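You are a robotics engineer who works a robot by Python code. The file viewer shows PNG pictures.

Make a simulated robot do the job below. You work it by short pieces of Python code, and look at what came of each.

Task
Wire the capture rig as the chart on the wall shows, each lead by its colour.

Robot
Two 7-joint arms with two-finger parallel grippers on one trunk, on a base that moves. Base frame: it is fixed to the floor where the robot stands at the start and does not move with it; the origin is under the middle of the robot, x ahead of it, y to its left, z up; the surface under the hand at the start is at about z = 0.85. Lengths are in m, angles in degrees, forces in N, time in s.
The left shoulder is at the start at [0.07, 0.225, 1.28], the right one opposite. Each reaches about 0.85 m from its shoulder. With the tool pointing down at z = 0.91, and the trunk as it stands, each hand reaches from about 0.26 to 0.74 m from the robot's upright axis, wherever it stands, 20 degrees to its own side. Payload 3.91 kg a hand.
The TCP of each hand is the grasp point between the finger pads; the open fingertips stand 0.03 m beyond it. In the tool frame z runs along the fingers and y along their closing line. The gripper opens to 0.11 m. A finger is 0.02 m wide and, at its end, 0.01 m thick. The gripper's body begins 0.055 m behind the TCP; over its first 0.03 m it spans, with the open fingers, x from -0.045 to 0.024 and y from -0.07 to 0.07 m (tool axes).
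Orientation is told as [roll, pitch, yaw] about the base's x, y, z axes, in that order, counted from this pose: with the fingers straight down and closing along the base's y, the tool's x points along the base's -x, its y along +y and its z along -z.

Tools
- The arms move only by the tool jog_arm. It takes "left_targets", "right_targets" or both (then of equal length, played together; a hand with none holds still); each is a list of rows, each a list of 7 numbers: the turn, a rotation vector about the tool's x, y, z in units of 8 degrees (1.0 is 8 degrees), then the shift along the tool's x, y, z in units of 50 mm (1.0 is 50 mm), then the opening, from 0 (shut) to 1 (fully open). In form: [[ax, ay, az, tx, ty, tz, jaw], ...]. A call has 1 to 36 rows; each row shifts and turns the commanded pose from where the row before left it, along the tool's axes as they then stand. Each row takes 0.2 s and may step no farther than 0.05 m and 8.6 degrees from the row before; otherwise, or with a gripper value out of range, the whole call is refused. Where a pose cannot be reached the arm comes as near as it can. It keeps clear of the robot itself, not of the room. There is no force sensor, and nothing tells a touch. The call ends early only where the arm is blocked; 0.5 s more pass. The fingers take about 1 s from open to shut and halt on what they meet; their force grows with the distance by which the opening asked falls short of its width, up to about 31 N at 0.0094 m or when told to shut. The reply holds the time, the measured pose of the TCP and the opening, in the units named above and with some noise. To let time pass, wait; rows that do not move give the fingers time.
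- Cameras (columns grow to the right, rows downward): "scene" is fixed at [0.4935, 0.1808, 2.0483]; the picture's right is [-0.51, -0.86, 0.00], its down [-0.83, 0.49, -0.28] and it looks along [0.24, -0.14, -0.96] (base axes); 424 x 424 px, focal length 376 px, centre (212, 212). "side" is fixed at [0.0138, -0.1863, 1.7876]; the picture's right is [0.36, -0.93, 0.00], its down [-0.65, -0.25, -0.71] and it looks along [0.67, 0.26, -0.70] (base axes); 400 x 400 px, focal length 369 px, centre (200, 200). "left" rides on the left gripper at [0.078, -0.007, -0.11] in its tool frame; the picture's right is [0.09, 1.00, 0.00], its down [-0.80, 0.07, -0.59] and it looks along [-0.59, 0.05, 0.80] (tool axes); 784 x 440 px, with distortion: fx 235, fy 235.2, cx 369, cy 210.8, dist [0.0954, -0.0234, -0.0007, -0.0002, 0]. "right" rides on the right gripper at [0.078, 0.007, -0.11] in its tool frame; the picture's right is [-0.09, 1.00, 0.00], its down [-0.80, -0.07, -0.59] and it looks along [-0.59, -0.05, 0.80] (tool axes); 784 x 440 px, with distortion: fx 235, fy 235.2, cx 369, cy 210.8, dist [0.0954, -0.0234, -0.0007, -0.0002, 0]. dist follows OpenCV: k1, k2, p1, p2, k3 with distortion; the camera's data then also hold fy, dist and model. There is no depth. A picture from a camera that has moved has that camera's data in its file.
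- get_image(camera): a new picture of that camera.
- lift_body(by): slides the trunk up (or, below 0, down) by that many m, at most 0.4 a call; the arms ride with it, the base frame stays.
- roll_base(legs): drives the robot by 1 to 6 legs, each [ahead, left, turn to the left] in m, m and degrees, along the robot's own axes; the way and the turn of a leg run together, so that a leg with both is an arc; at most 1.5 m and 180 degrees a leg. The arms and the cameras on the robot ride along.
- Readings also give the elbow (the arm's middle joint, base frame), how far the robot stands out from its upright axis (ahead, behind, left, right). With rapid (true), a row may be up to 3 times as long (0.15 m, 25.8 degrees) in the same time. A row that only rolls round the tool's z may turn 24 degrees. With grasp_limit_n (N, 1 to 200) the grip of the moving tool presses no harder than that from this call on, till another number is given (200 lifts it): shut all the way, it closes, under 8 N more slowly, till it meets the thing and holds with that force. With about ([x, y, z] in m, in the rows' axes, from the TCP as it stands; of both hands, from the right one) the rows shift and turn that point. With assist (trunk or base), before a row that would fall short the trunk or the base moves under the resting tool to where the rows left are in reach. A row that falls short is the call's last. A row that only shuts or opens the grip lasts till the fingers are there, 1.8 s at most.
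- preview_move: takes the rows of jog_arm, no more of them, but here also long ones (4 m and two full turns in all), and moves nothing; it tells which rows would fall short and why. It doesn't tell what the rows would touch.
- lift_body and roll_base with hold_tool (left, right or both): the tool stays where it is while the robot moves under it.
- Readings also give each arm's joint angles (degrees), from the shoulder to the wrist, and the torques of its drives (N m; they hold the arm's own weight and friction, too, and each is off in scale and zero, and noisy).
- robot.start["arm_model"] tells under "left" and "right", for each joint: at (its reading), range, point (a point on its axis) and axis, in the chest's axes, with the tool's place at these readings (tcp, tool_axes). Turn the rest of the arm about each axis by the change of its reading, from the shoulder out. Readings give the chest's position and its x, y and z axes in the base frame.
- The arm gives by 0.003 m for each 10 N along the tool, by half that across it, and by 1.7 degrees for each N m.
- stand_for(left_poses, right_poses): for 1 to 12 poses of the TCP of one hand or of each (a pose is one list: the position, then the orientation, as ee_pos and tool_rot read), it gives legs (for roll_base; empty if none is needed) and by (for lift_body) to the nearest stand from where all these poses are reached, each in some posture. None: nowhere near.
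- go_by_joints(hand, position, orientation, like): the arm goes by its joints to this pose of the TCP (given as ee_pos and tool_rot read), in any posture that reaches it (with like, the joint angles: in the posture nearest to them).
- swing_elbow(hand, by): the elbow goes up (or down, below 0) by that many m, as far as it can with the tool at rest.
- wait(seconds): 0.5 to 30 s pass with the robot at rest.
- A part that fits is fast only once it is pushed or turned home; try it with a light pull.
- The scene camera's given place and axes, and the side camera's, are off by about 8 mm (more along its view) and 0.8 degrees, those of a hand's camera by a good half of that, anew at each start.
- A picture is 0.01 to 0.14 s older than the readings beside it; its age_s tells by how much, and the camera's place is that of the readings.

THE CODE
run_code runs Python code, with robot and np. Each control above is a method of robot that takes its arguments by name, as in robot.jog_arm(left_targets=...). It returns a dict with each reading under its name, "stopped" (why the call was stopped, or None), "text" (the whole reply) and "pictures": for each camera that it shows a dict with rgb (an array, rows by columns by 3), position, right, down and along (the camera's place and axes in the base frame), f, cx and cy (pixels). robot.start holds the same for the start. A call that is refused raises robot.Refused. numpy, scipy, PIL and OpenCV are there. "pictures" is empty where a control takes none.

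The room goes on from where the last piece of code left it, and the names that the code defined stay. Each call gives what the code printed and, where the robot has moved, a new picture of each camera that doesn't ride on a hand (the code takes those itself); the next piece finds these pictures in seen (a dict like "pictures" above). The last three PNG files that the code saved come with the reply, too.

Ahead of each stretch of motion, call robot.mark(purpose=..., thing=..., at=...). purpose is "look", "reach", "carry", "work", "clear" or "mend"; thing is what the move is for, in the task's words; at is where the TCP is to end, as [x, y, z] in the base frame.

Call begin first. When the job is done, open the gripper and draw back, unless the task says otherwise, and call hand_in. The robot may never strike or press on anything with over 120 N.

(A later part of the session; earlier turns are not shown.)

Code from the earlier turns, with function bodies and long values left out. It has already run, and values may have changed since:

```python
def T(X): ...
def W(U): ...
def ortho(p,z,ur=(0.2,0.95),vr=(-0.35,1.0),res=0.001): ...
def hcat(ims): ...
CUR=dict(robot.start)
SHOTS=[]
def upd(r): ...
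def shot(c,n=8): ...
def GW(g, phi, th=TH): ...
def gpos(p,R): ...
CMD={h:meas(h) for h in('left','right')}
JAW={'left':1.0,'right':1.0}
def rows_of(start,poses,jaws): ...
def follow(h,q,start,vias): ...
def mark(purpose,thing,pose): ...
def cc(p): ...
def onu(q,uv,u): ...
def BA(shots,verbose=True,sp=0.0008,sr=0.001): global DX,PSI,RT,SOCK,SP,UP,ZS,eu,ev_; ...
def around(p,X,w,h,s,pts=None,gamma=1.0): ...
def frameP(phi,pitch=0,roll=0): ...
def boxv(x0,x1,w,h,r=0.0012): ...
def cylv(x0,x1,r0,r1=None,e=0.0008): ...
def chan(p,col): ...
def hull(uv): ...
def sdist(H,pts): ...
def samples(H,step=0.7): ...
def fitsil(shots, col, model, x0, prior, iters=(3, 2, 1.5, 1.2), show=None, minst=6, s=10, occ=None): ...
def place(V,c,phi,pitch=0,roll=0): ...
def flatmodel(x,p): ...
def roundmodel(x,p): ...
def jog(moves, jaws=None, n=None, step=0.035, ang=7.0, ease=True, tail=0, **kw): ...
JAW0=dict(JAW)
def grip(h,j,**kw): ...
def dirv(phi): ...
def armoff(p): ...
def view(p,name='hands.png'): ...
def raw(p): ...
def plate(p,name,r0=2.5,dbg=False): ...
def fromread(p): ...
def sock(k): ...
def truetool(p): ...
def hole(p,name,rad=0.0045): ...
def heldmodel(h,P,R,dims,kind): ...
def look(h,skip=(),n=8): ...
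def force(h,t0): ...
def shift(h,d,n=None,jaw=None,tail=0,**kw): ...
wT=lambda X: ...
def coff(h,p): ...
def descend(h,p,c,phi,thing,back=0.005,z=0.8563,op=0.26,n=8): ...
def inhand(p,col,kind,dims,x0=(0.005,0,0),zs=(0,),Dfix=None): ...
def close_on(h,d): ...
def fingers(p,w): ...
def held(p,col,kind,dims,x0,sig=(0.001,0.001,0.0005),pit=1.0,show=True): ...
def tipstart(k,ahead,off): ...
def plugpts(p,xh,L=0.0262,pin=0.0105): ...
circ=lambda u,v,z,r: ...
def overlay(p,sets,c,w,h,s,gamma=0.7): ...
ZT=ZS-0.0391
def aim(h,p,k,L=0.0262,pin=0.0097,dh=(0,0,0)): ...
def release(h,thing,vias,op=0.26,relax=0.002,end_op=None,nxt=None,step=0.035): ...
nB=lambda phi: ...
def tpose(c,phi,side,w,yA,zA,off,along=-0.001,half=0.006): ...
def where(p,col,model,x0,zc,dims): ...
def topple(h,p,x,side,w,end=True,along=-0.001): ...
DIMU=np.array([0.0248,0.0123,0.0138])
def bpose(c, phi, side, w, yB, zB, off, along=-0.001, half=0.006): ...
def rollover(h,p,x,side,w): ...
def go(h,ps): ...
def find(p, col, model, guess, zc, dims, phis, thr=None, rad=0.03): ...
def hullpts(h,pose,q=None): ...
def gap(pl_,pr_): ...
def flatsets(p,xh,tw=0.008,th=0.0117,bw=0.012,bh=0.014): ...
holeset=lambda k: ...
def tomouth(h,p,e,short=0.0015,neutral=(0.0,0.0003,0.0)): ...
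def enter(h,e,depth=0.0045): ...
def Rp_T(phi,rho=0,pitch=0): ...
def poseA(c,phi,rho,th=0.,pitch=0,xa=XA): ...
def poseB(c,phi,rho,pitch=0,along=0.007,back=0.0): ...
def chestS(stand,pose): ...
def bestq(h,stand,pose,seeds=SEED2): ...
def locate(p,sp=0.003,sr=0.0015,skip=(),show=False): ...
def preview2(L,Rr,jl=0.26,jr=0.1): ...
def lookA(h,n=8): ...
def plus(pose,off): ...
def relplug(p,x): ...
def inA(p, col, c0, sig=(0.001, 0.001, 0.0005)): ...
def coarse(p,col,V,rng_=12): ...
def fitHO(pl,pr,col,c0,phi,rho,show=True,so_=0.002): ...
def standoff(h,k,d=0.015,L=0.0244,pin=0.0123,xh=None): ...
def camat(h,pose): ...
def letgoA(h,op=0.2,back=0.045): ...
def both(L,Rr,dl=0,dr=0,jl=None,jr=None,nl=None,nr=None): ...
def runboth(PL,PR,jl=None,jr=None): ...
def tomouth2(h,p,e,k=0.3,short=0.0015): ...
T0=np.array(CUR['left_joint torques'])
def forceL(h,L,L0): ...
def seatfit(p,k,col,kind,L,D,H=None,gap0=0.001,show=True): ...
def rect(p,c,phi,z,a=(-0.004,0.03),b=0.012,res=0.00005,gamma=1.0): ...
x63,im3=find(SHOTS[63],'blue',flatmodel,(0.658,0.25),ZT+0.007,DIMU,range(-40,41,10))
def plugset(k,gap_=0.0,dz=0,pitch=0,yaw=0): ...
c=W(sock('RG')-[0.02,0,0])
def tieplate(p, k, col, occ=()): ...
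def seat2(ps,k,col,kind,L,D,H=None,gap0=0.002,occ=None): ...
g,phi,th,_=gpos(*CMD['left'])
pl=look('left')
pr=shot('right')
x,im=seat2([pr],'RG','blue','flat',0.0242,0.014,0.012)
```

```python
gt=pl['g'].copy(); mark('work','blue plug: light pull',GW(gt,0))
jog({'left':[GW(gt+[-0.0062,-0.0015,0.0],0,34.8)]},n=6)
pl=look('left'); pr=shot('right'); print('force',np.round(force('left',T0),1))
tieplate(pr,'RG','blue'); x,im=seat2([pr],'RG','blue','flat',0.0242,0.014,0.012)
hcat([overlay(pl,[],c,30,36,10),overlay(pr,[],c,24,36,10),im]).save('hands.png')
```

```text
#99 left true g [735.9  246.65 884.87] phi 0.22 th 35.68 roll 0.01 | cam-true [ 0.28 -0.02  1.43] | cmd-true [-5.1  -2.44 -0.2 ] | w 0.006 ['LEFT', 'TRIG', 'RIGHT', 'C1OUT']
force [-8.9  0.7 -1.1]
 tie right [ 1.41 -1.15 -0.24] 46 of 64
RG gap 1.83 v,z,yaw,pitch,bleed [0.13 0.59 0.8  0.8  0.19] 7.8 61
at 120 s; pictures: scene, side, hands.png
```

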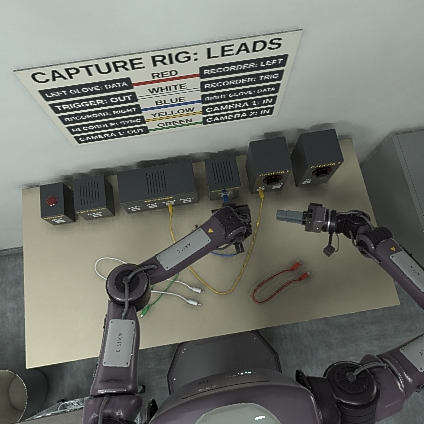

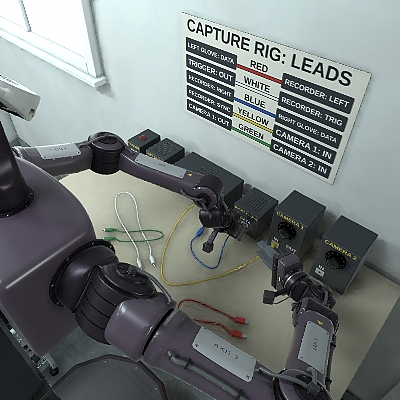

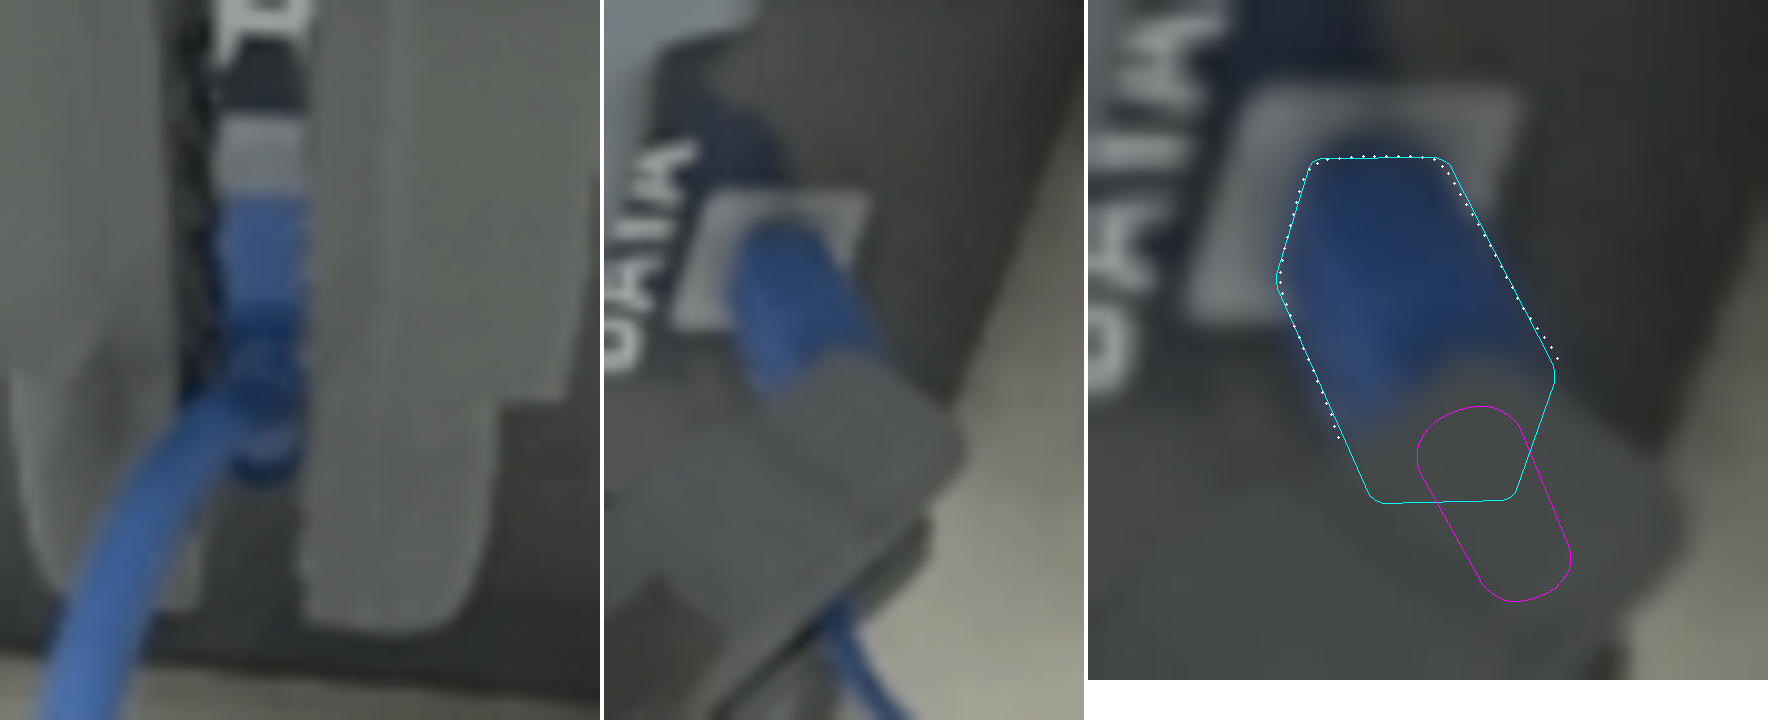

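```python
shift('left',[-0.003,0,0],n=2)
pl=look('left'); pr=shot('right'); print('force',np.round(force('left',T0),1))
tieplate(pr,'RG','blue'); x,im=seat2([pr],'RG','blue','flat',0.0242,0.014,0.012)
hcat([overlay(pl,[],c,30,36,10),overlay(pr,[],c,24,36,10),im]).save('hands.png')
```

```text
#101 left true g [732.94 247.33 885.68] phi 0.25 th 35.62 roll 0.07 | cam-true [-0.07 -0.44 -0.13] | cmd-true [-5.14 -3.11 -1.01] | w 0.006 ['LEFT', 'TRIG', 'RIGHT', 'C1OUT']
force [-9.6  2.1 -0.6]
 tie right [ 0.89 -0.53 -0.24] 45 of 63
RG gap 5.00 v,z,yaw,pitch,bleed [ 0.13  0.74  0.13 -0.5   0.3 ] 9.1 64
at 121 s; pictures: scene, side, hands.png
```

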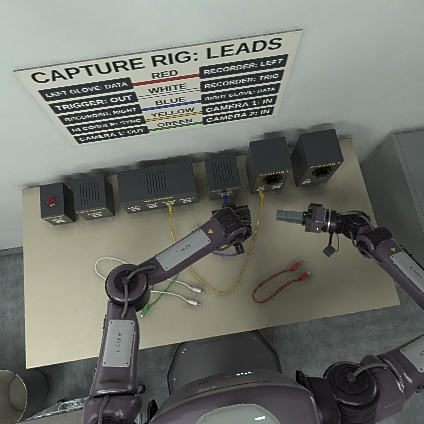

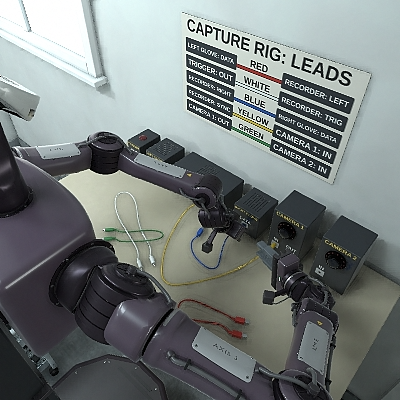

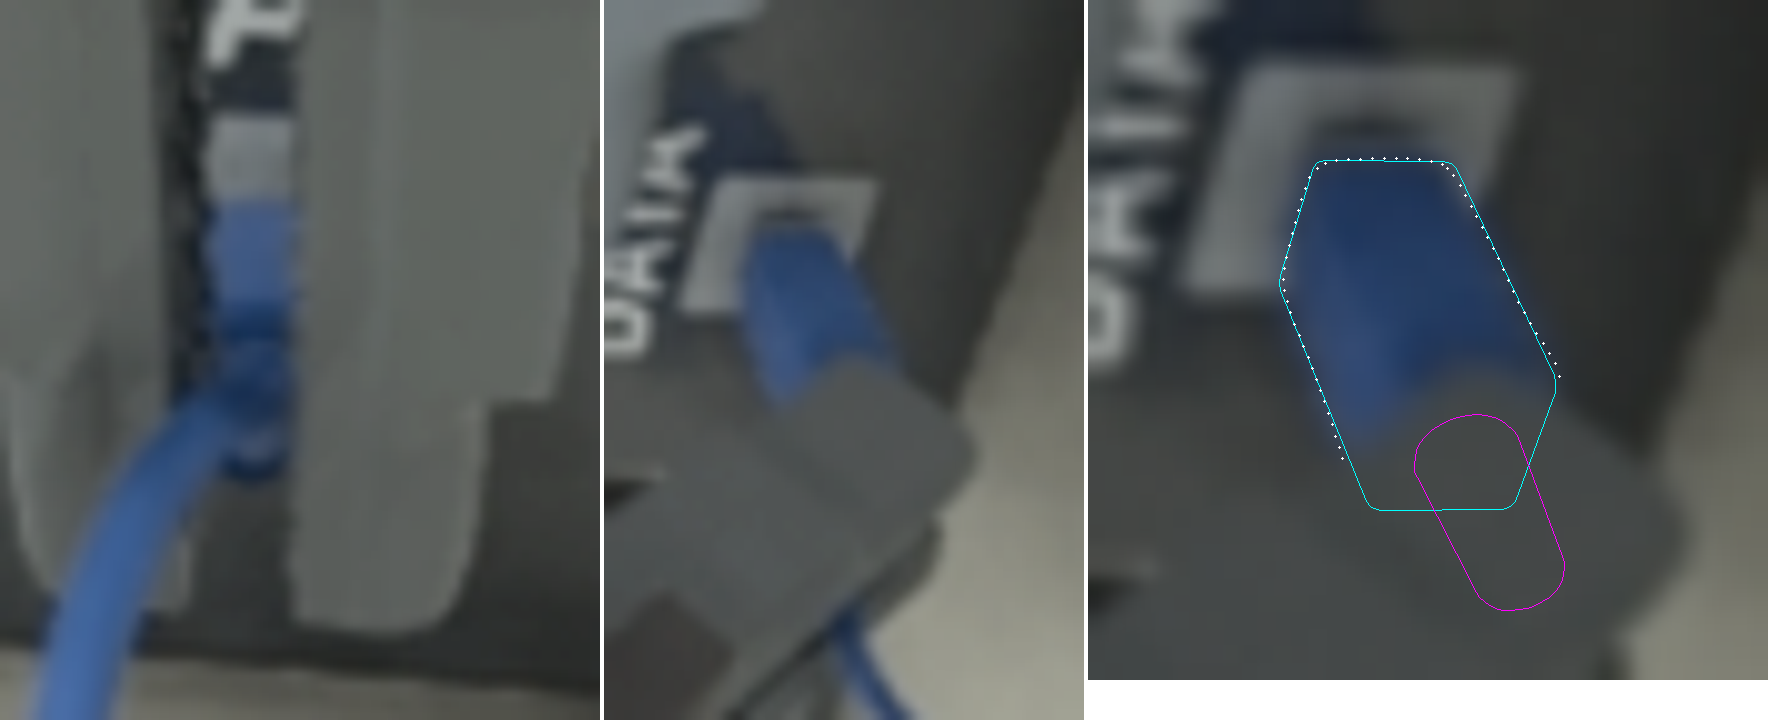

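```python
mark('mend','blue plug: draw clear and press home again',plus(CMD['left'],W([-0.006,0,0])))
shift('left',[-0.0062,0.0002,0.0002],n=3)
pl=look('left'); pr=shot('right'); print('force',np.round(force('left',T0),1))
tieplate(pr,'RG','blue')
def freefit(ps,k,col,x0,kind='flat',L=0.0242,D=0.014,H=0.012,occ=None):
    s=sock(k)
    def m(x,_):
        c=s+[-x[0],x[1],x[2]]; Rq=frameP(x[3],x[4])
        V=cylv(-L-x[5],x[5],D/2+x[5]) if kind=='round' else boxv(-L-x[5],x[5],D+2*x[5],H+2*x[5])
        return W(V@Rq.T+c),[W(cylv(-L-0.013,-L,0.0035,0.0042)@Rq.T+c)]
    x,so,im=fitsil(ps,col,m,[*x0,0.01,0.01,2e-4],lambda x:[(x[0]-x0[0])/0.002,(x[1]-x0[1])/0.0007,(x[2]-x0[2])/0.002,x[3]/1.5,x[4]/2,(x[5]-0.00025)/0.0001],show=True,iters=(3,2,1.5,1.2),occ=occ)
    print(k,'gap %.2f'%(x[0]*1e3),'v,z,yaw,pitch,bleed',np.round(x[1:]*[1e3,1e3,1,1,1e3],2),round(so.cost,1),len(so.fun)); return x,im
g101=SHOTS[101]['g']; dg=pl['g']-g101; print(np.round(dg*1e3,2))
x,im=freefit([pr],'RG','blue',[0.005-dg[0],pl['g'][1]-sock('RG')[1],0.0006+dg[2]])
hcat([overlay(pl,[holeset('RG')],c,30,36,10),overlay(pr,[],c,24,36,10),im]).save('hands.png')
```

```text
#103 left true g [722.   246.9  884.78] phi 0.05 th 34.94 roll 0.07 | cam-true [0.28 0.84 0.01] | cmd-true [-0.39 -2.48  0.09] | w 0.0059 ['LEFT', 'TRIG', 'RIGHT', 'C1OUT']
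force [-3.8  1.5  2.5]
 tie right [ 0.86 -0.64 -0.14] 51 of 63
[-10.95  -0.43  -0.9 ]
RG gap 14.51 v,z,yaw,pitch,bleed [ 0.69 -0.75  0.22  0.37  0.32] 2.5 69
at 122 s; pictures: scene, side, hands.png
```

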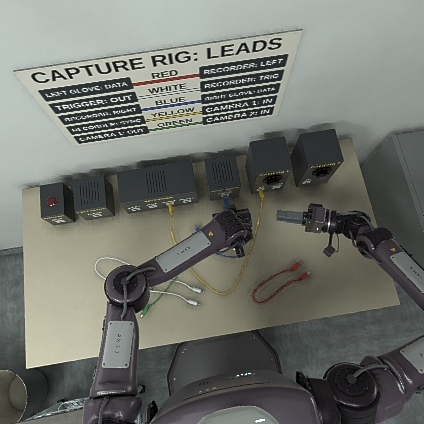

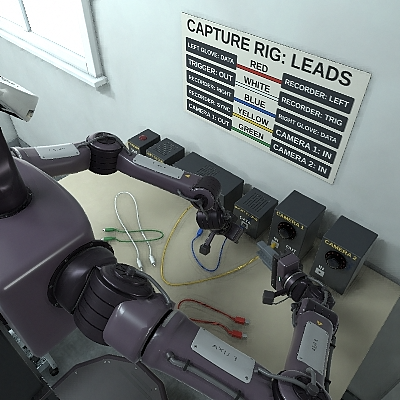

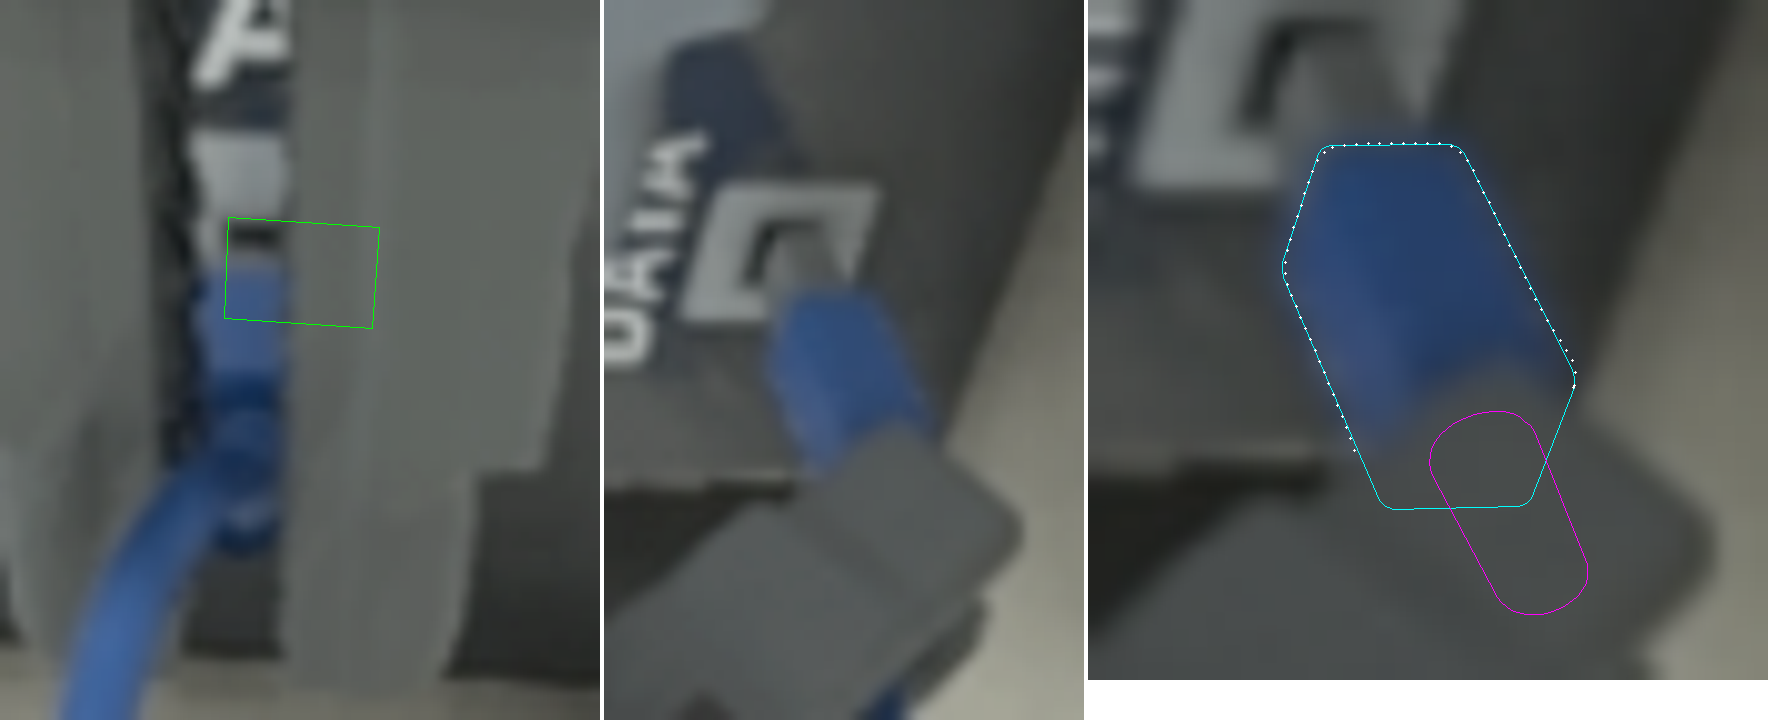

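```python
mark('work','blue plug: press home',GW(np.array([0.737,0.246,0.885]),0))
enter('left',np.array([0.003,-0.0004,0.0006]),0.006)
pl=look('left'); pr=shot('right'); print('force',np.round(force('left',T0),1))
tieplate(pr,'RG','blue')
x,im=freefit([pr],'RG','blue',[0.7365-pl['g'][0],0,0.0])
hcat([overlay(pl,[holeset('RG')],c,30,36,10),overlay(pr,[],c,24,36,10),im]).save('hands.png')
```

```text
#105 left true g [726.99 246.2  885.73] phi 0.02 th 34.70 roll 0.23 | cam-true [ 1.56  0.12 -0.49] | cmd-true [ 3.61 -2.19 -0.26] | w 0.0058 ['LEFT', 'TRIG', 'RIGHT', 'C1OUT']
force [ 2.2 -1.1  0.2]
 tie right [ 1.26 -0.83 -0.2 ] 46 of 63
RG gap 10.60 v,z,yaw,pitch,bleed [0.1  0.86 0.64 1.1  0.31] 3.2 65
at 123 s; pictures: scene, side, hands.png
```

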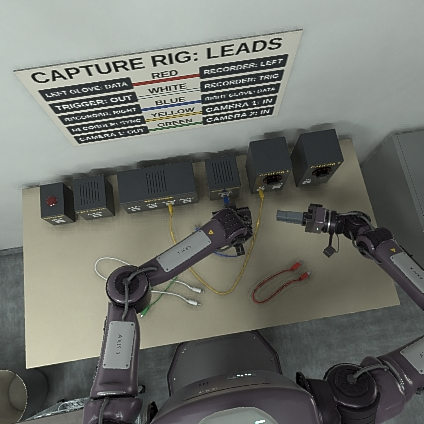

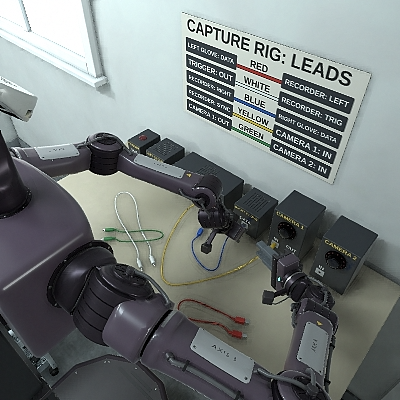

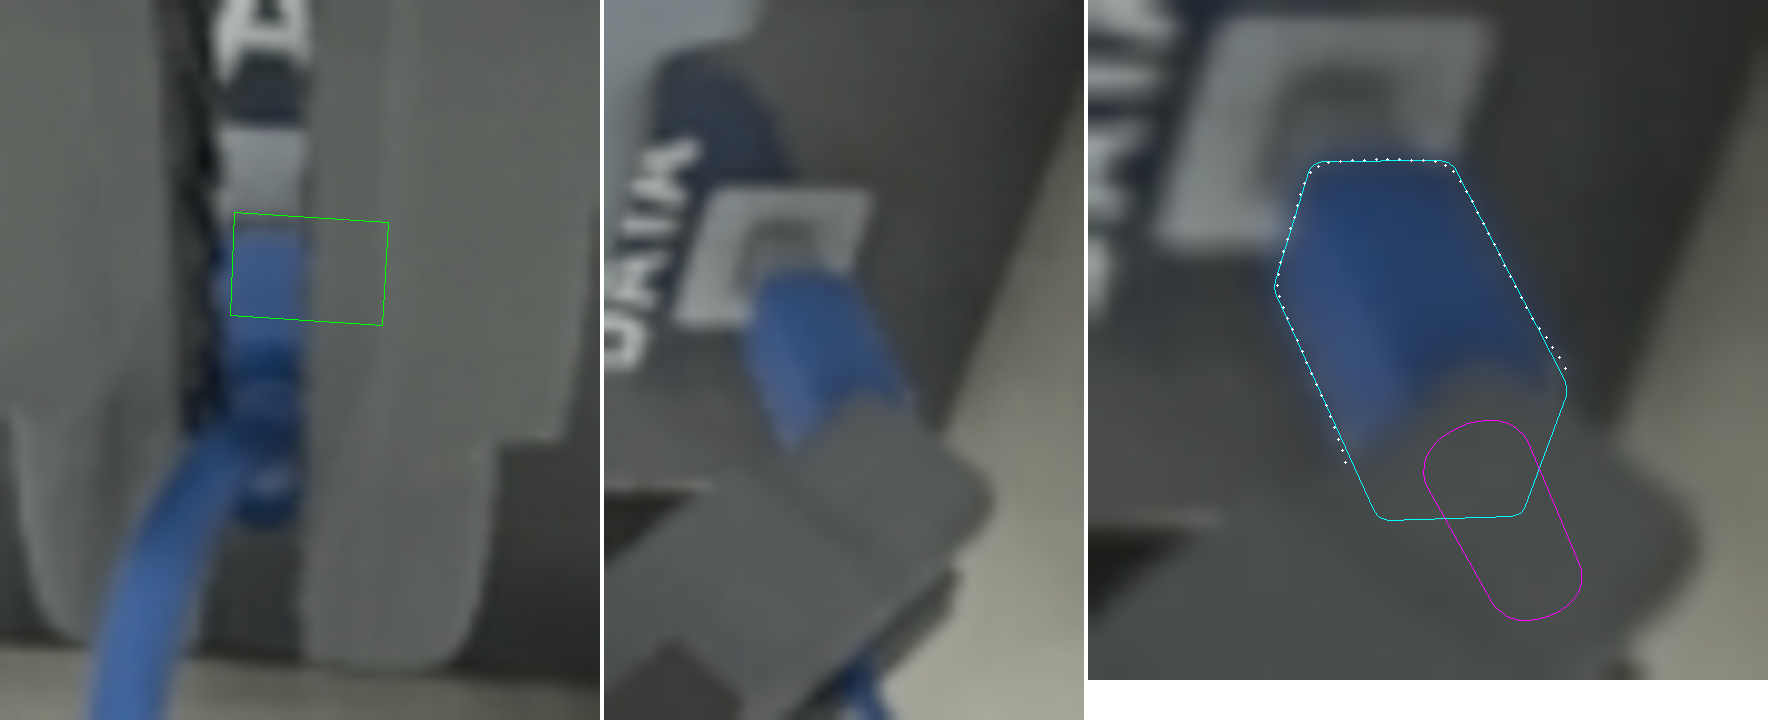

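```python
u0=pl['g'][0]
shift('left',[0.009,0.0003,0.0],n=4)
pl=look('left'); print('force',np.round(force('left',T0),1))
if pl['g'][0]-u0>0.004:
    g,phi,th,_=gpos(*CMD['left']); d=0.7368+0.018-g[0]
    jog({'left':[GW(g+[d,0.0016,0.0003],phi+0.1,th+1.3)]},n=5)
    pl=look('left'); print('force',np.round(force('left',T0),1))
pr=shot('right'); tieplate(pr,'RG','blue'); x,im=seat2([pr],'RG','blue','flat',0.0242,0.014,0.012,gap0=max(0.001,0.7378-pl['g'][0]))
hcat([overlay(pl,[],c,30,36,10),overlay(pr,[],c,24,36,10),im]).save('hands.png')
```

```text
#107 left true g [731.36 245.87 886.23] phi -0.19 th 34.31 roll 0.23 | cam-true [0.71 0.15 1.28] | cmd-true [ 8.24 -1.55 -0.77] | w 0.0058 ['LEFT', 'TRIG', 'RIGHT', 'C1OUT']
force [ 6.6 -1.2  0.7]
#108 left true g [736.61 245.67 886.46] phi -0.52 th 34.43 roll 0.57 | cam-true [ 0.75 -0.26 -0.63] | cmd-true [18.19  0.25 -0.69] | w 0.0055 ['LEFT', 'TRIG', 'RIGHT', 'C1OUT']
force [22.4 -3.1  0.8]
 tie right [ 0.49 -0.   -0.25] 44 of 63
RG gap 1.63 v,z,yaw,pitch,bleed [0.13 0.6  1.37 2.13 0.24] 8.4 57
at 126 s; pictures: scene, side, hands.png
```

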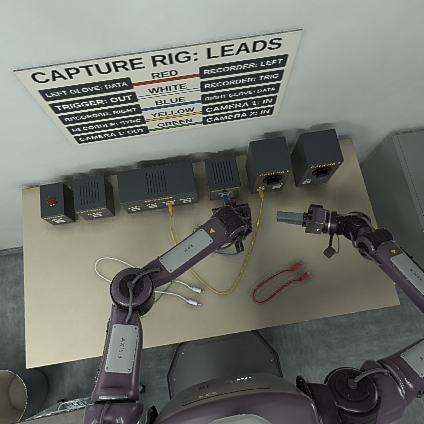

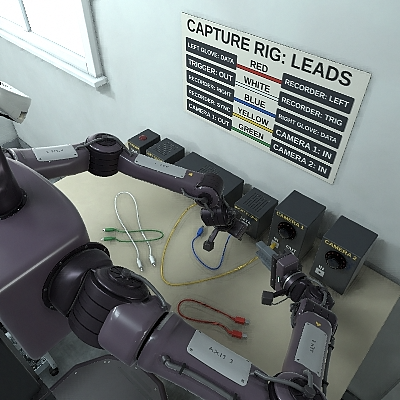

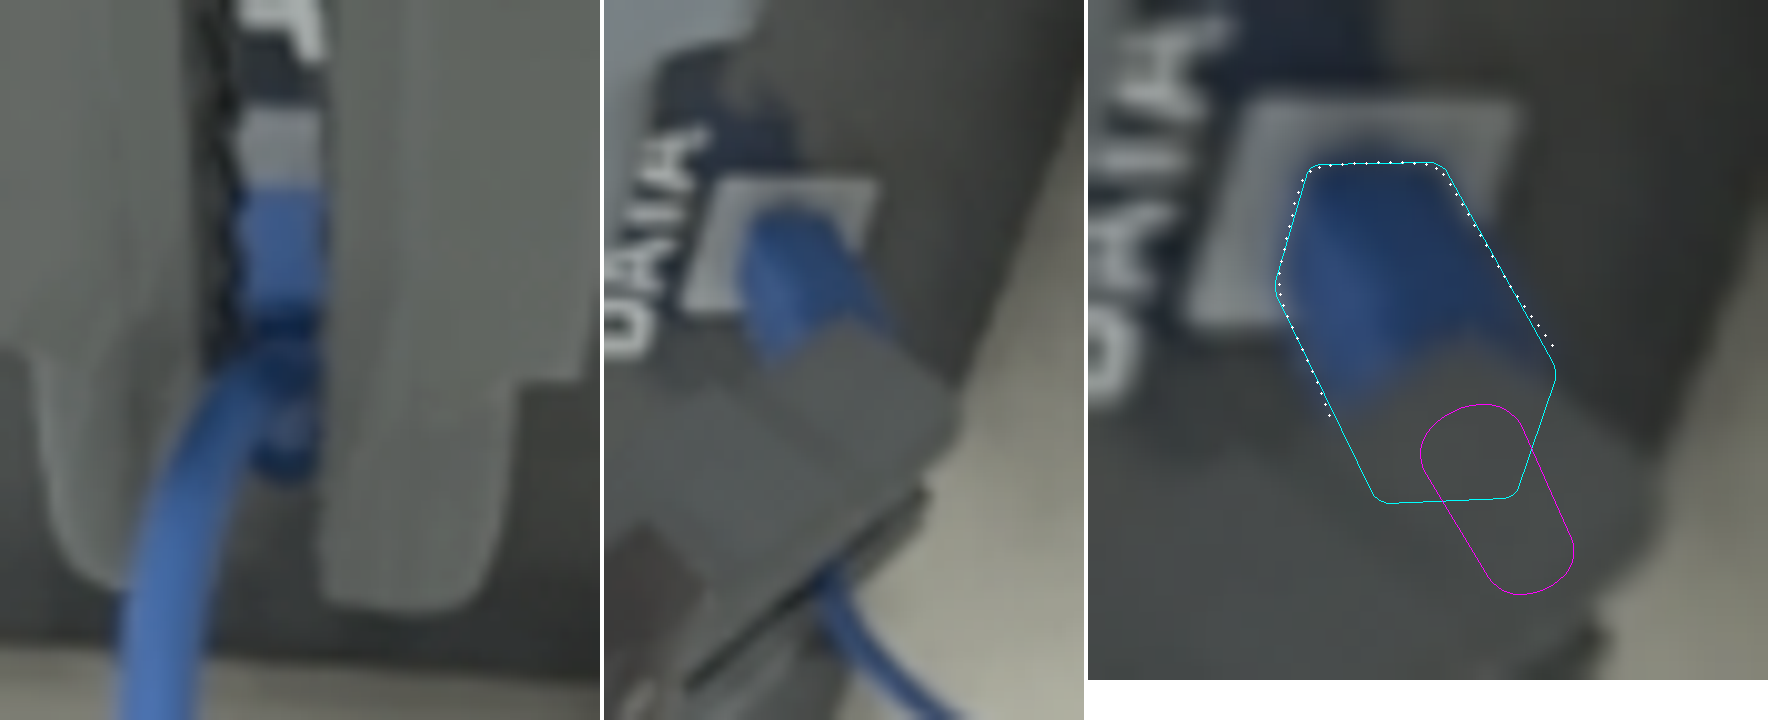

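```python
gt=pl['g'].copy(); mark('work','blue plug: light pull',GW(gt,0))
jog({'left':[GW(gt+[-0.003,-0.0016,-0.0005],0,34.8)]},n=5)
pl=look('left'); pr=shot('right'); print('force',np.round(force('left',T0),1))
tieplate(pr,'RG','blue'); x,im=seat2([pr],'RG','blue','flat',0.0242,0.014,0.012)
pr2=lookA('right'); xb1,im2=find(pr2,'blue',flatmodel,(0.67,0.339),ZT+0.007,DIMU,range(-40,41,10))
try: xb1l,im3=find(pl,'blue',flatmodel,xb1[:2],ZT+0.007,DIMU,range(-40,41,10))
except Exception as ex: print(ex); im3=im2
hcat([im.resize((500,500)),im2.resize((500,500)),im3.resize((500,500))]).save('hands.png')
sc=shot('scene'); ortho(cc(sc),ZT+0.004).save('ortho.png')
```

```text
#110 left true g [735.89 245.93 886.09] phi 0.06 th 35.30 roll 0.03 | cam-true [ 1.41 -0.3   0.79] | cmd-true [-2.27 -1.87 -0.13] | w 0.0051 ['LEFT', 'TRIG', 'RIGHT', 'C1OUT']
force [-6.4  2.2 -0.8]
 tie right [ 0.95 -0.92 -0.13] 44 of 63
RG gap 1.45 v,z,yaw,pitch,bleed [0.1  0.23 0.97 2.83 0.18] 4.9 63
#112 right tcp [ 644.4   88.2 1001.5] cmd-true [-0.8 -0.1  3. ] rot err [0.07 0.12 0.01] w 0.0218 ['LG'] [ 46.  77. -78.  93.   0.  51. 149.]
  plug [675.7 343.6 856.8] phi 19.7 dims [24.3 12.  13.7] cost 5.9 | from grasp point: along -52.2 left 224.1 z -140.0
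  plug [678.6 350.6 856.8] phi 17.7 dims [24.8 12.4 14.2] cost 9.9 | from grasp point: along -57.1 left 104.7 z -29.2
at 127 s; pictures: scene, side, hands.png, ortho.png
```

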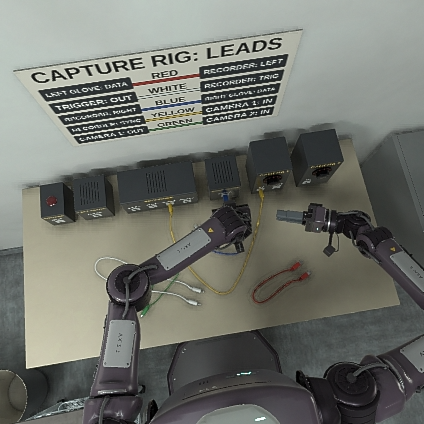

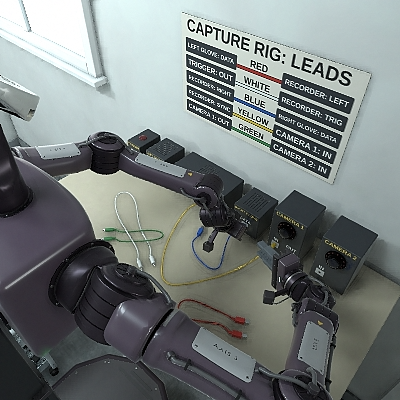

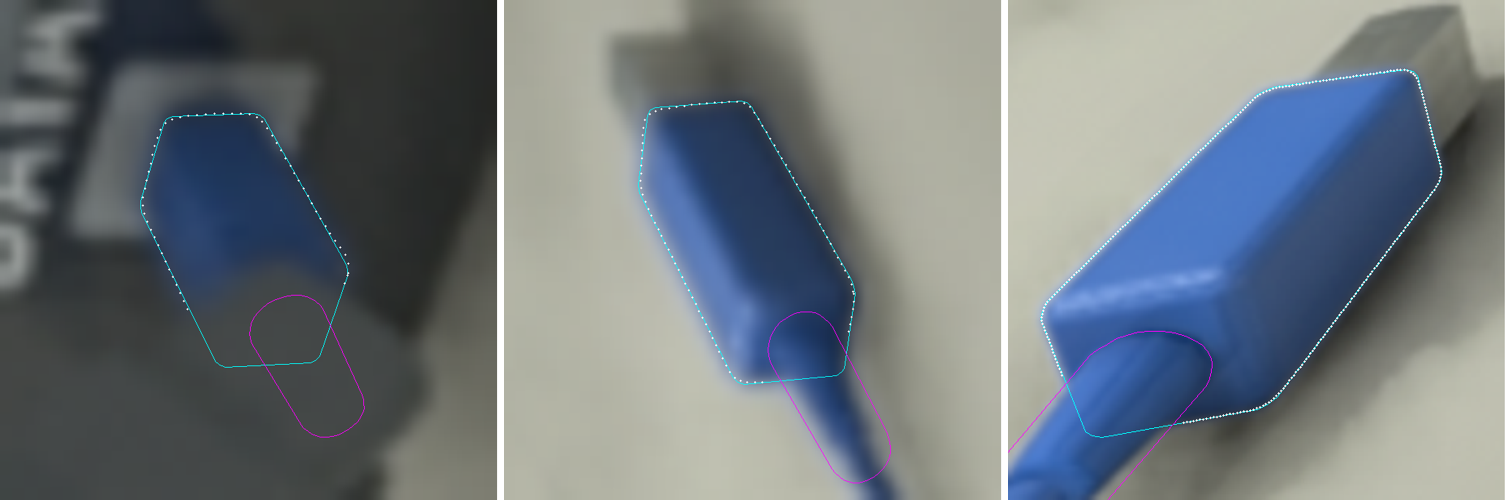

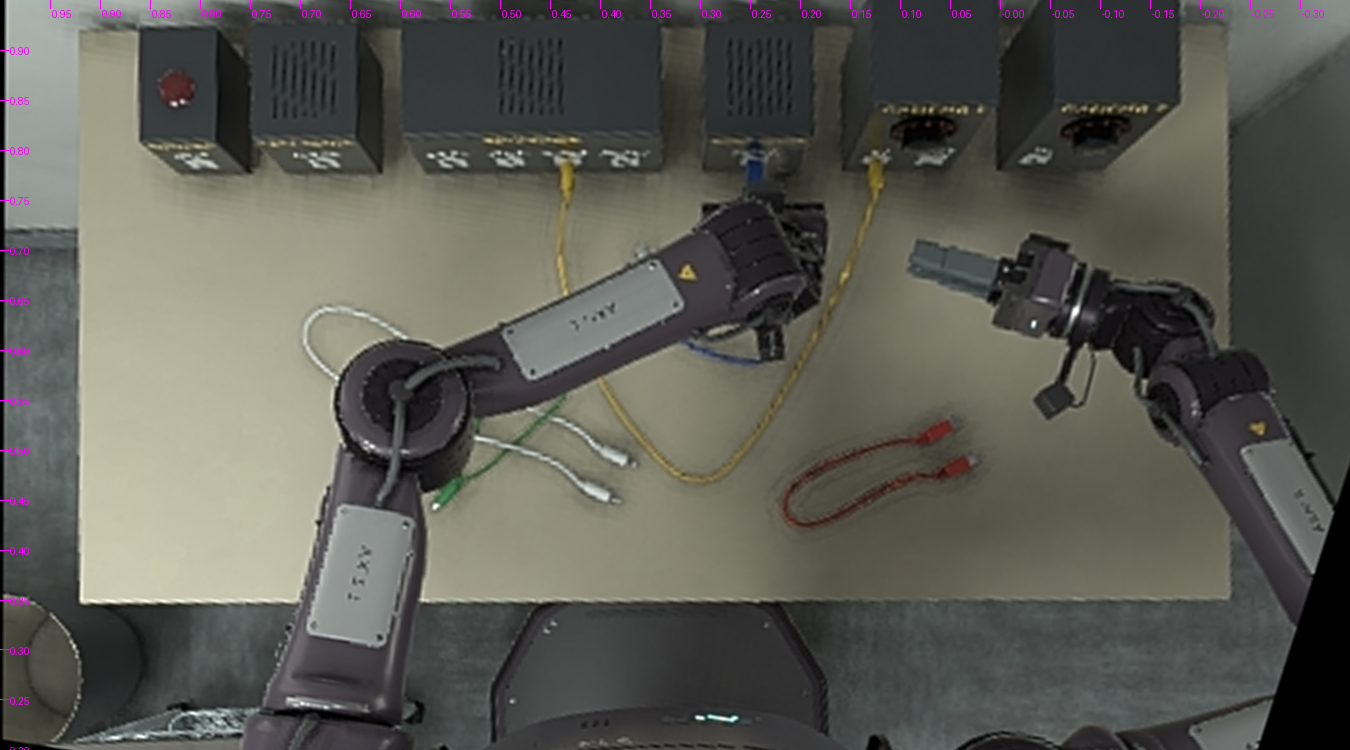

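```python
cb=xb1l[:3].copy(); ph=18.5
qL=np.array(CUR['left_joint angles']); qR=np.array(CUR['right_joint angles'])
PRE=poseA(cb+[-0.004,0,0.028],ph,0); GR=poseA(cb,ph,0)
VIA=poseA((0.64,0.22,0.97),0,40)
ms,qs=follow('right',qR,CMD['right'],[VIA,PRE,GR]); print(ms,np.round(qs[-1]))
print('front corner u',T(hullpts('right',GR))[:,0].max())
for HC_,hp in[((0.62,0.33,0.98),-20),((0.62,0.36,0.98),-20),((0.62,0.36,0.98),-10),((0.62,0.36,0.975),0)]:
    PAh=poseA(HC_,hp,80); m2,q2=follow('right',qs[-1],GR,[poseA(cb+[-0.02,0,0.05],ph-5,5),poseA((0.63,HC_[1],0.96),(hp+ph)/2,40),PAh,poseA((0.63,0.245,1.0),-20,80)])
    WL=poseB((0.60,0.53,1.01),hp,90); PBh=poseB(HC_,hp,80)
    m3,q3=follow('left',qL,CMD['left'],[GW(np.array([0.68,0.30,0.96]),0),WL,poseB(HC_,hp,80,back=0.05),PBh,standoff('left','RIGHT',xh=np.array([0.0077,0,0,0,0]))])
    print(HC_,hp,m2,np.round(q2[2]),m3,np.round(q3[3]),'gaps',round(gap(WL,GR),3),round(gap(PBh,PAh),3))
print(robot.preview_move(right_targets=rows_of(CMD['right'],[VIA,PRE,GR,poseA((0.63,0.36,0.96),0,40),poseA((0.62,0.36,0.98),-15,80)],[0.2]*5))['text'])
```

```text
[27, 14, 15] [  85.   -6. -116.   45.  -68.   14.  128.]
front corner u 0.7644150083879468
(0.62, 0.33, 0.98) -20 [14, 17, 28, 25] [ 45.  57. -78. 103.  -2.  22. 144.] [0, 0, 4, 6, 11] [ 54.  29. -61. 113. -74. -46. 131.] gaps 0.108 0.006
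(0.62, 0.36, 0.98) -20 [14, 17, 27, 25] [ 45.  53. -78. 102.  -3.  18. 143.] [0, 0, 5, 7, 12] [ 51.  35. -58. 116. -73. -44. 127.] gaps 0.108 0.006
(0.62, 0.36, 0.98) -10 [14, 17, 31, 26] [ 49.  50. -77.  95. -12.  30. 141.] [0, 0, 1, 4, 9] [ 60.  32. -68. 116. -77. -48. 147.] gaps 0.105 0.006
(0.62, 0.36, 0.975) 0 [14, 17, 35, 28] [ 54.  44. -79.  85. -22.  41. 135.] [0, 0, -1, -1, 8] [ 69.  27. -79. 114. -81. -50. 168.] gaps 0.103 0.006
right hand would fall short: row 2, 3, 4, 5 (row 2: the arm would meet the other arm; short by 0.179 m and 45.0 degrees; the last pose is in reach with the trunk moved by 0.1 m; with assist the robot looks for a place from which the rows are in reach)
at 127 s; pictures: scene, side
```

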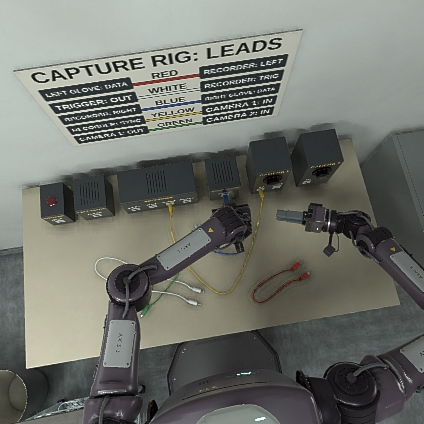

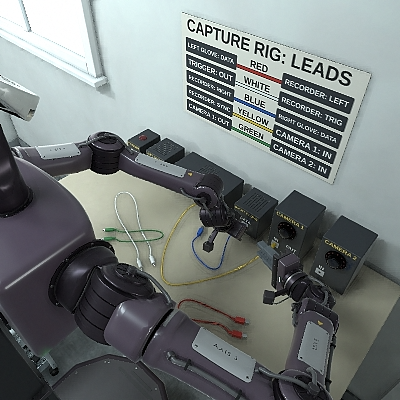

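```python
print(np.round(CUR['left_joint angles']), np.round(SHOTS[61]['q']), gpos(*truetool(SHOTS[61])))
def pvboth(PL,PR,jl=0.29,jr=0.245):
    m=len(PL); return robot.preview_move(left_targets=rows_of(CMD['left'],PL,[jl]*m),right_targets=rows_of(CMD['right'],PR,[jr]*m))['text']
p_,R_=CMD['left']
for WLg,wphi,wth in[((0.62,0.52,1.0),-25,35),((0.62,0.50,1.0),-30,30)]:
    WL=GW(np.array(WLg),wphi,wth)
    Lv=[(p_-R_[:,2]*0.03+W([-0.006,0,0]),R_),GW(np.array([0.67,0.30,0.97]),-10),WL]
    PL,PR=both(Lv,[VIA,PRE],dr=6,nl=13,nr=14)
    print([round(gap(a,b),3) for a,b in zip(PL,PR)]); print(pvboth(PL,PR))
    print(follow('left',qL,CMD['left'],Lv), bestq('left',(0.130,0.344,1.4),WL) if True else '')
```

```text
[ 75.  -6. -98.  60. -59. -41. 147.] [ 62.  40. -66. 124. -84. -43. 140.] (array([0.601 , 0.4152, 1.0011]), np.float64(-19.80446529579428), np.float64(34.9647315609234), np.float64(0.15633311375789596))
[np.float64(0.056), np.float64(0.056), np.float64(0.07), np.float64(0.095), np.float64(0.123), np.float64(0.149), np.float64(0.17), np.float64(0.187), np.float64(0.204), np.float64(0.221), np.float64(0.24), np.float64(0.249), np.float64(0.245), np.float64(0.226), np.float64(0.199), np.float64(0.176), np.float64(0.149), np.float64(0.118), np.float64(0.095), np.float64(0.082)]
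every row is in reach
Traceback (most recent call last):
  File "code109", line 11, in <module>
    print(follow('left',qL,CMD['left'],Lv), bestq('left',(0.130,0.344,1.4),WL) if True else '')
                                            ~~~~~^^^^^^^^^^^^^^^^^^^^^^^^^^^^^
  File "code64", line 12, in bestq
    p,R=chestS(stand,pose); b=(-1,None)
        ~~~~~~^^^^^^^^^^^^
  File "code64", line 9, in chestS
    def chestS(stand,pose): return chestpose(stand,T(pose[0]),RT.T@pose[1])
                                   ~~~~~~~~~^^^^^^^^^^^^^^^^^^^^^^^^^^^^^^^
  File "code6", line 41, in chestpose
    u,v,a,z=stand; Rz=Rot.from_euler('z',a,degrees=True).as_matrix()
    ^^^^^^^
ValueError: not enough values to unpack (expected 4, got 3)
at 127 s; pictures: scene, side
```

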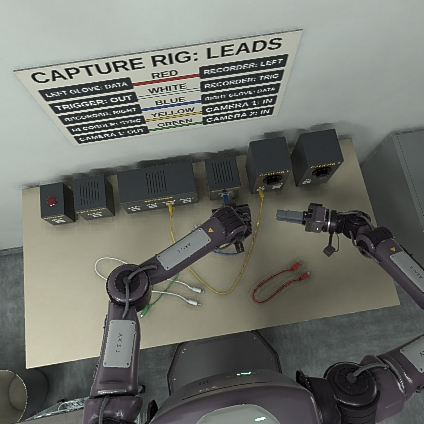

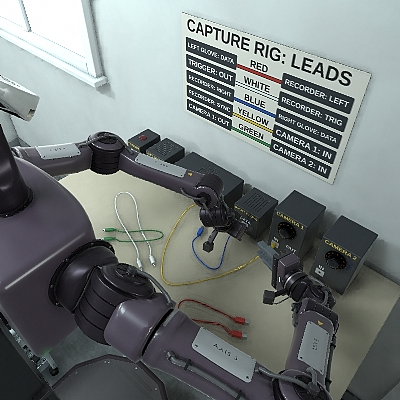

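```python
def opengrip(h,op,relax=(0.002,0,0)):
    p,R=CMD[h]; p1=p+W(relax)
    upd(robot.jog_arm(**{h+'_targets':rows_of(CMD[h],[(p1,R),(p1,R)],[op,op])})); CMD[h]=(p1,R); JAW[h]=JAW0[h]=op
    if CUR[h+'_grip_width']<op*0.11-0.004: upd(robot.wait(seconds=0.5))
    assert CUR[h+'_grip_width']>op*0.11-0.004
    return p1,R
WL=GW(np.array([0.62,0.51,1.0]),-28,33)
mark('clear','blue plug in RIGHT GLOVE: DATA',WL)
p_,R_=opengrip('left',0.29,(0.003,0,0))
Lv=[(p_-R_[:,2]*0.03+W([-0.006,0,0]),R_),GW(np.array([0.67,0.30,0.97]),-10),WL]
PL,PR=both(Lv,[VIA,PRE],dr=5,nl=13,nr=14)
mark('reach','second blue plug',GR)
runboth(PL,PR,0.29,0.245)
pr=lookA('right'); xb,im=find(pr,'blue',flatmodel,cb[:2],ZT+0.007,DIMU,range(-10,50,8),rad=0.012)
print(np.round(CUR['left_joint angles']))
im.save('fit.png'); view(pr)
```

```text
#114 right tcp [696.9 358.8 911.6] cmd-true [ 0.2 -0.7 -1.1] rot err [0.11 0.07 0.08] w 0.0269 ['LG'] [  87.   -2. -109.   52.  -73.    9.  128.]
  plug [678.9 351.5 856.8] phi 19.6 dims [24.8 12.5 13.8] cost 2.5 | from grasp point: along -13.9 left -1.3 z -27.8
[ 80.  65. -86. 125. -58. -22. 113.]
at 133 s; pictures: scene, side, fit.png, hands.png
```

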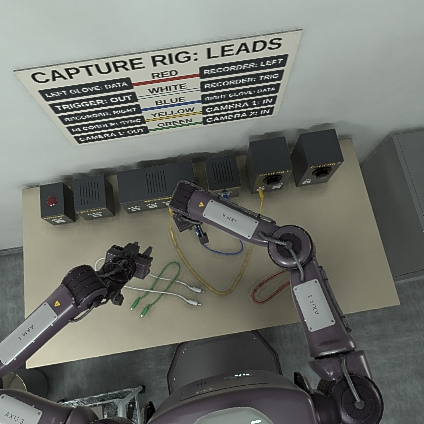

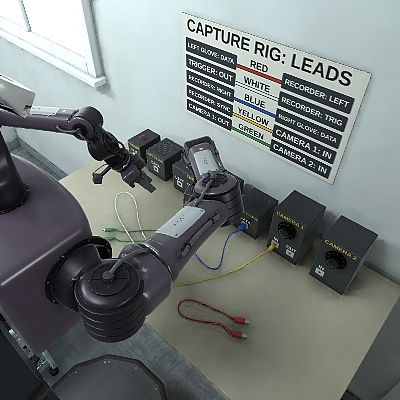

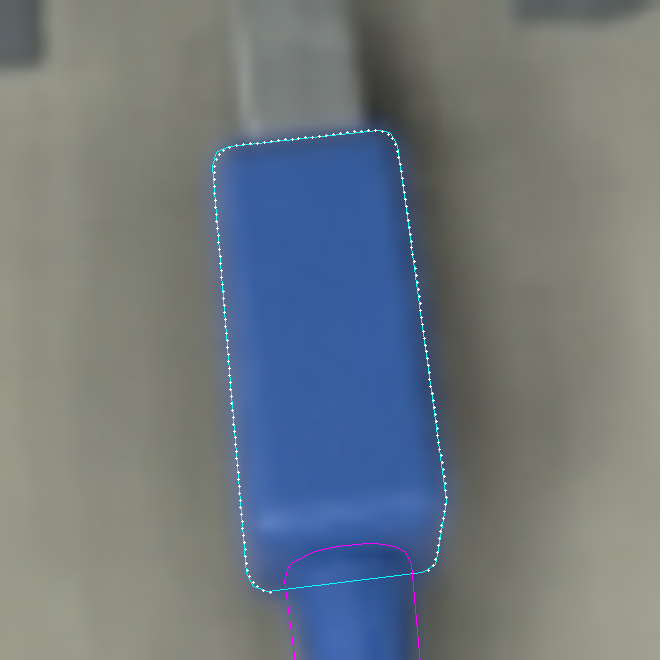

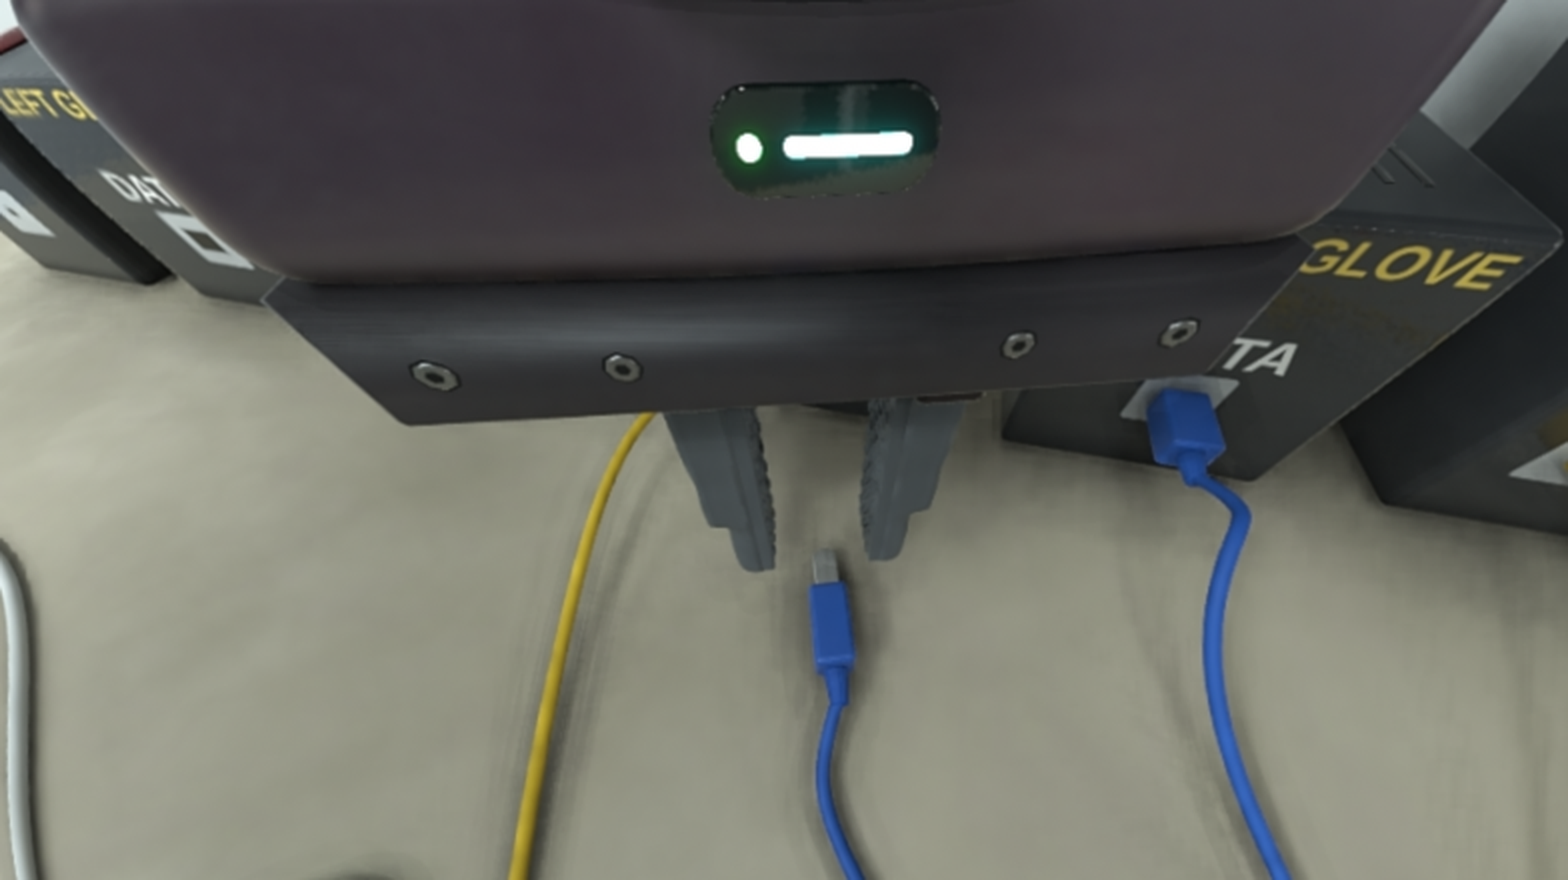

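```python
GR=plus(poseA(xb[:3],xb[3],0),pr['off']*0.6)
mark('reach','second blue plug',GR)
jog({'right':[plus(GR,W([-0.001,0,0.012])),GR]},n=5)
pr=lookA('right'); xb,im=where(pr,'blue',flatmodel,xb,ZT+0.007,DIMU); print(np.round(relplug(pr,xb)*1e3,1))
print('before (b2):',np.round(relplug(SHOTS[64],where(SHOTS[64],'blue',flatmodel,x63,ZT+0.007,DIMU)[0])*1e3,1))
overlay(pr,[],W(xb[:3]+0.01*dirv(xb[3])),60,55,7,0.9).save('hands.png')
```

```text
#115 right tcp [702.9 360.  883.2] cmd-true [-1.5 -1.  -1.4] rot err [ 0.09 -0.09 -0.09] w 0.0269 ['LG'] [  83.   -5. -112.   44.  -70.   10.  124.]
  plug [681.3 351.6 856.8] phi 19.4 dims [25.2 12.6 13.9] cost 6.6 | from grasp point: along -17.7 left -0.8 z 0.6
[23.2 -0.8 26.4]
  plug [657.9 241.6 856.8] phi 7.1 dims [24.8 12.4 13.9] cost 3.2 | from grasp point: along -18.1 left -0.1 z 2.0
before (b2): [23.6 -0.1 25. ]
at 134 s; pictures: scene, side, hands.png
```

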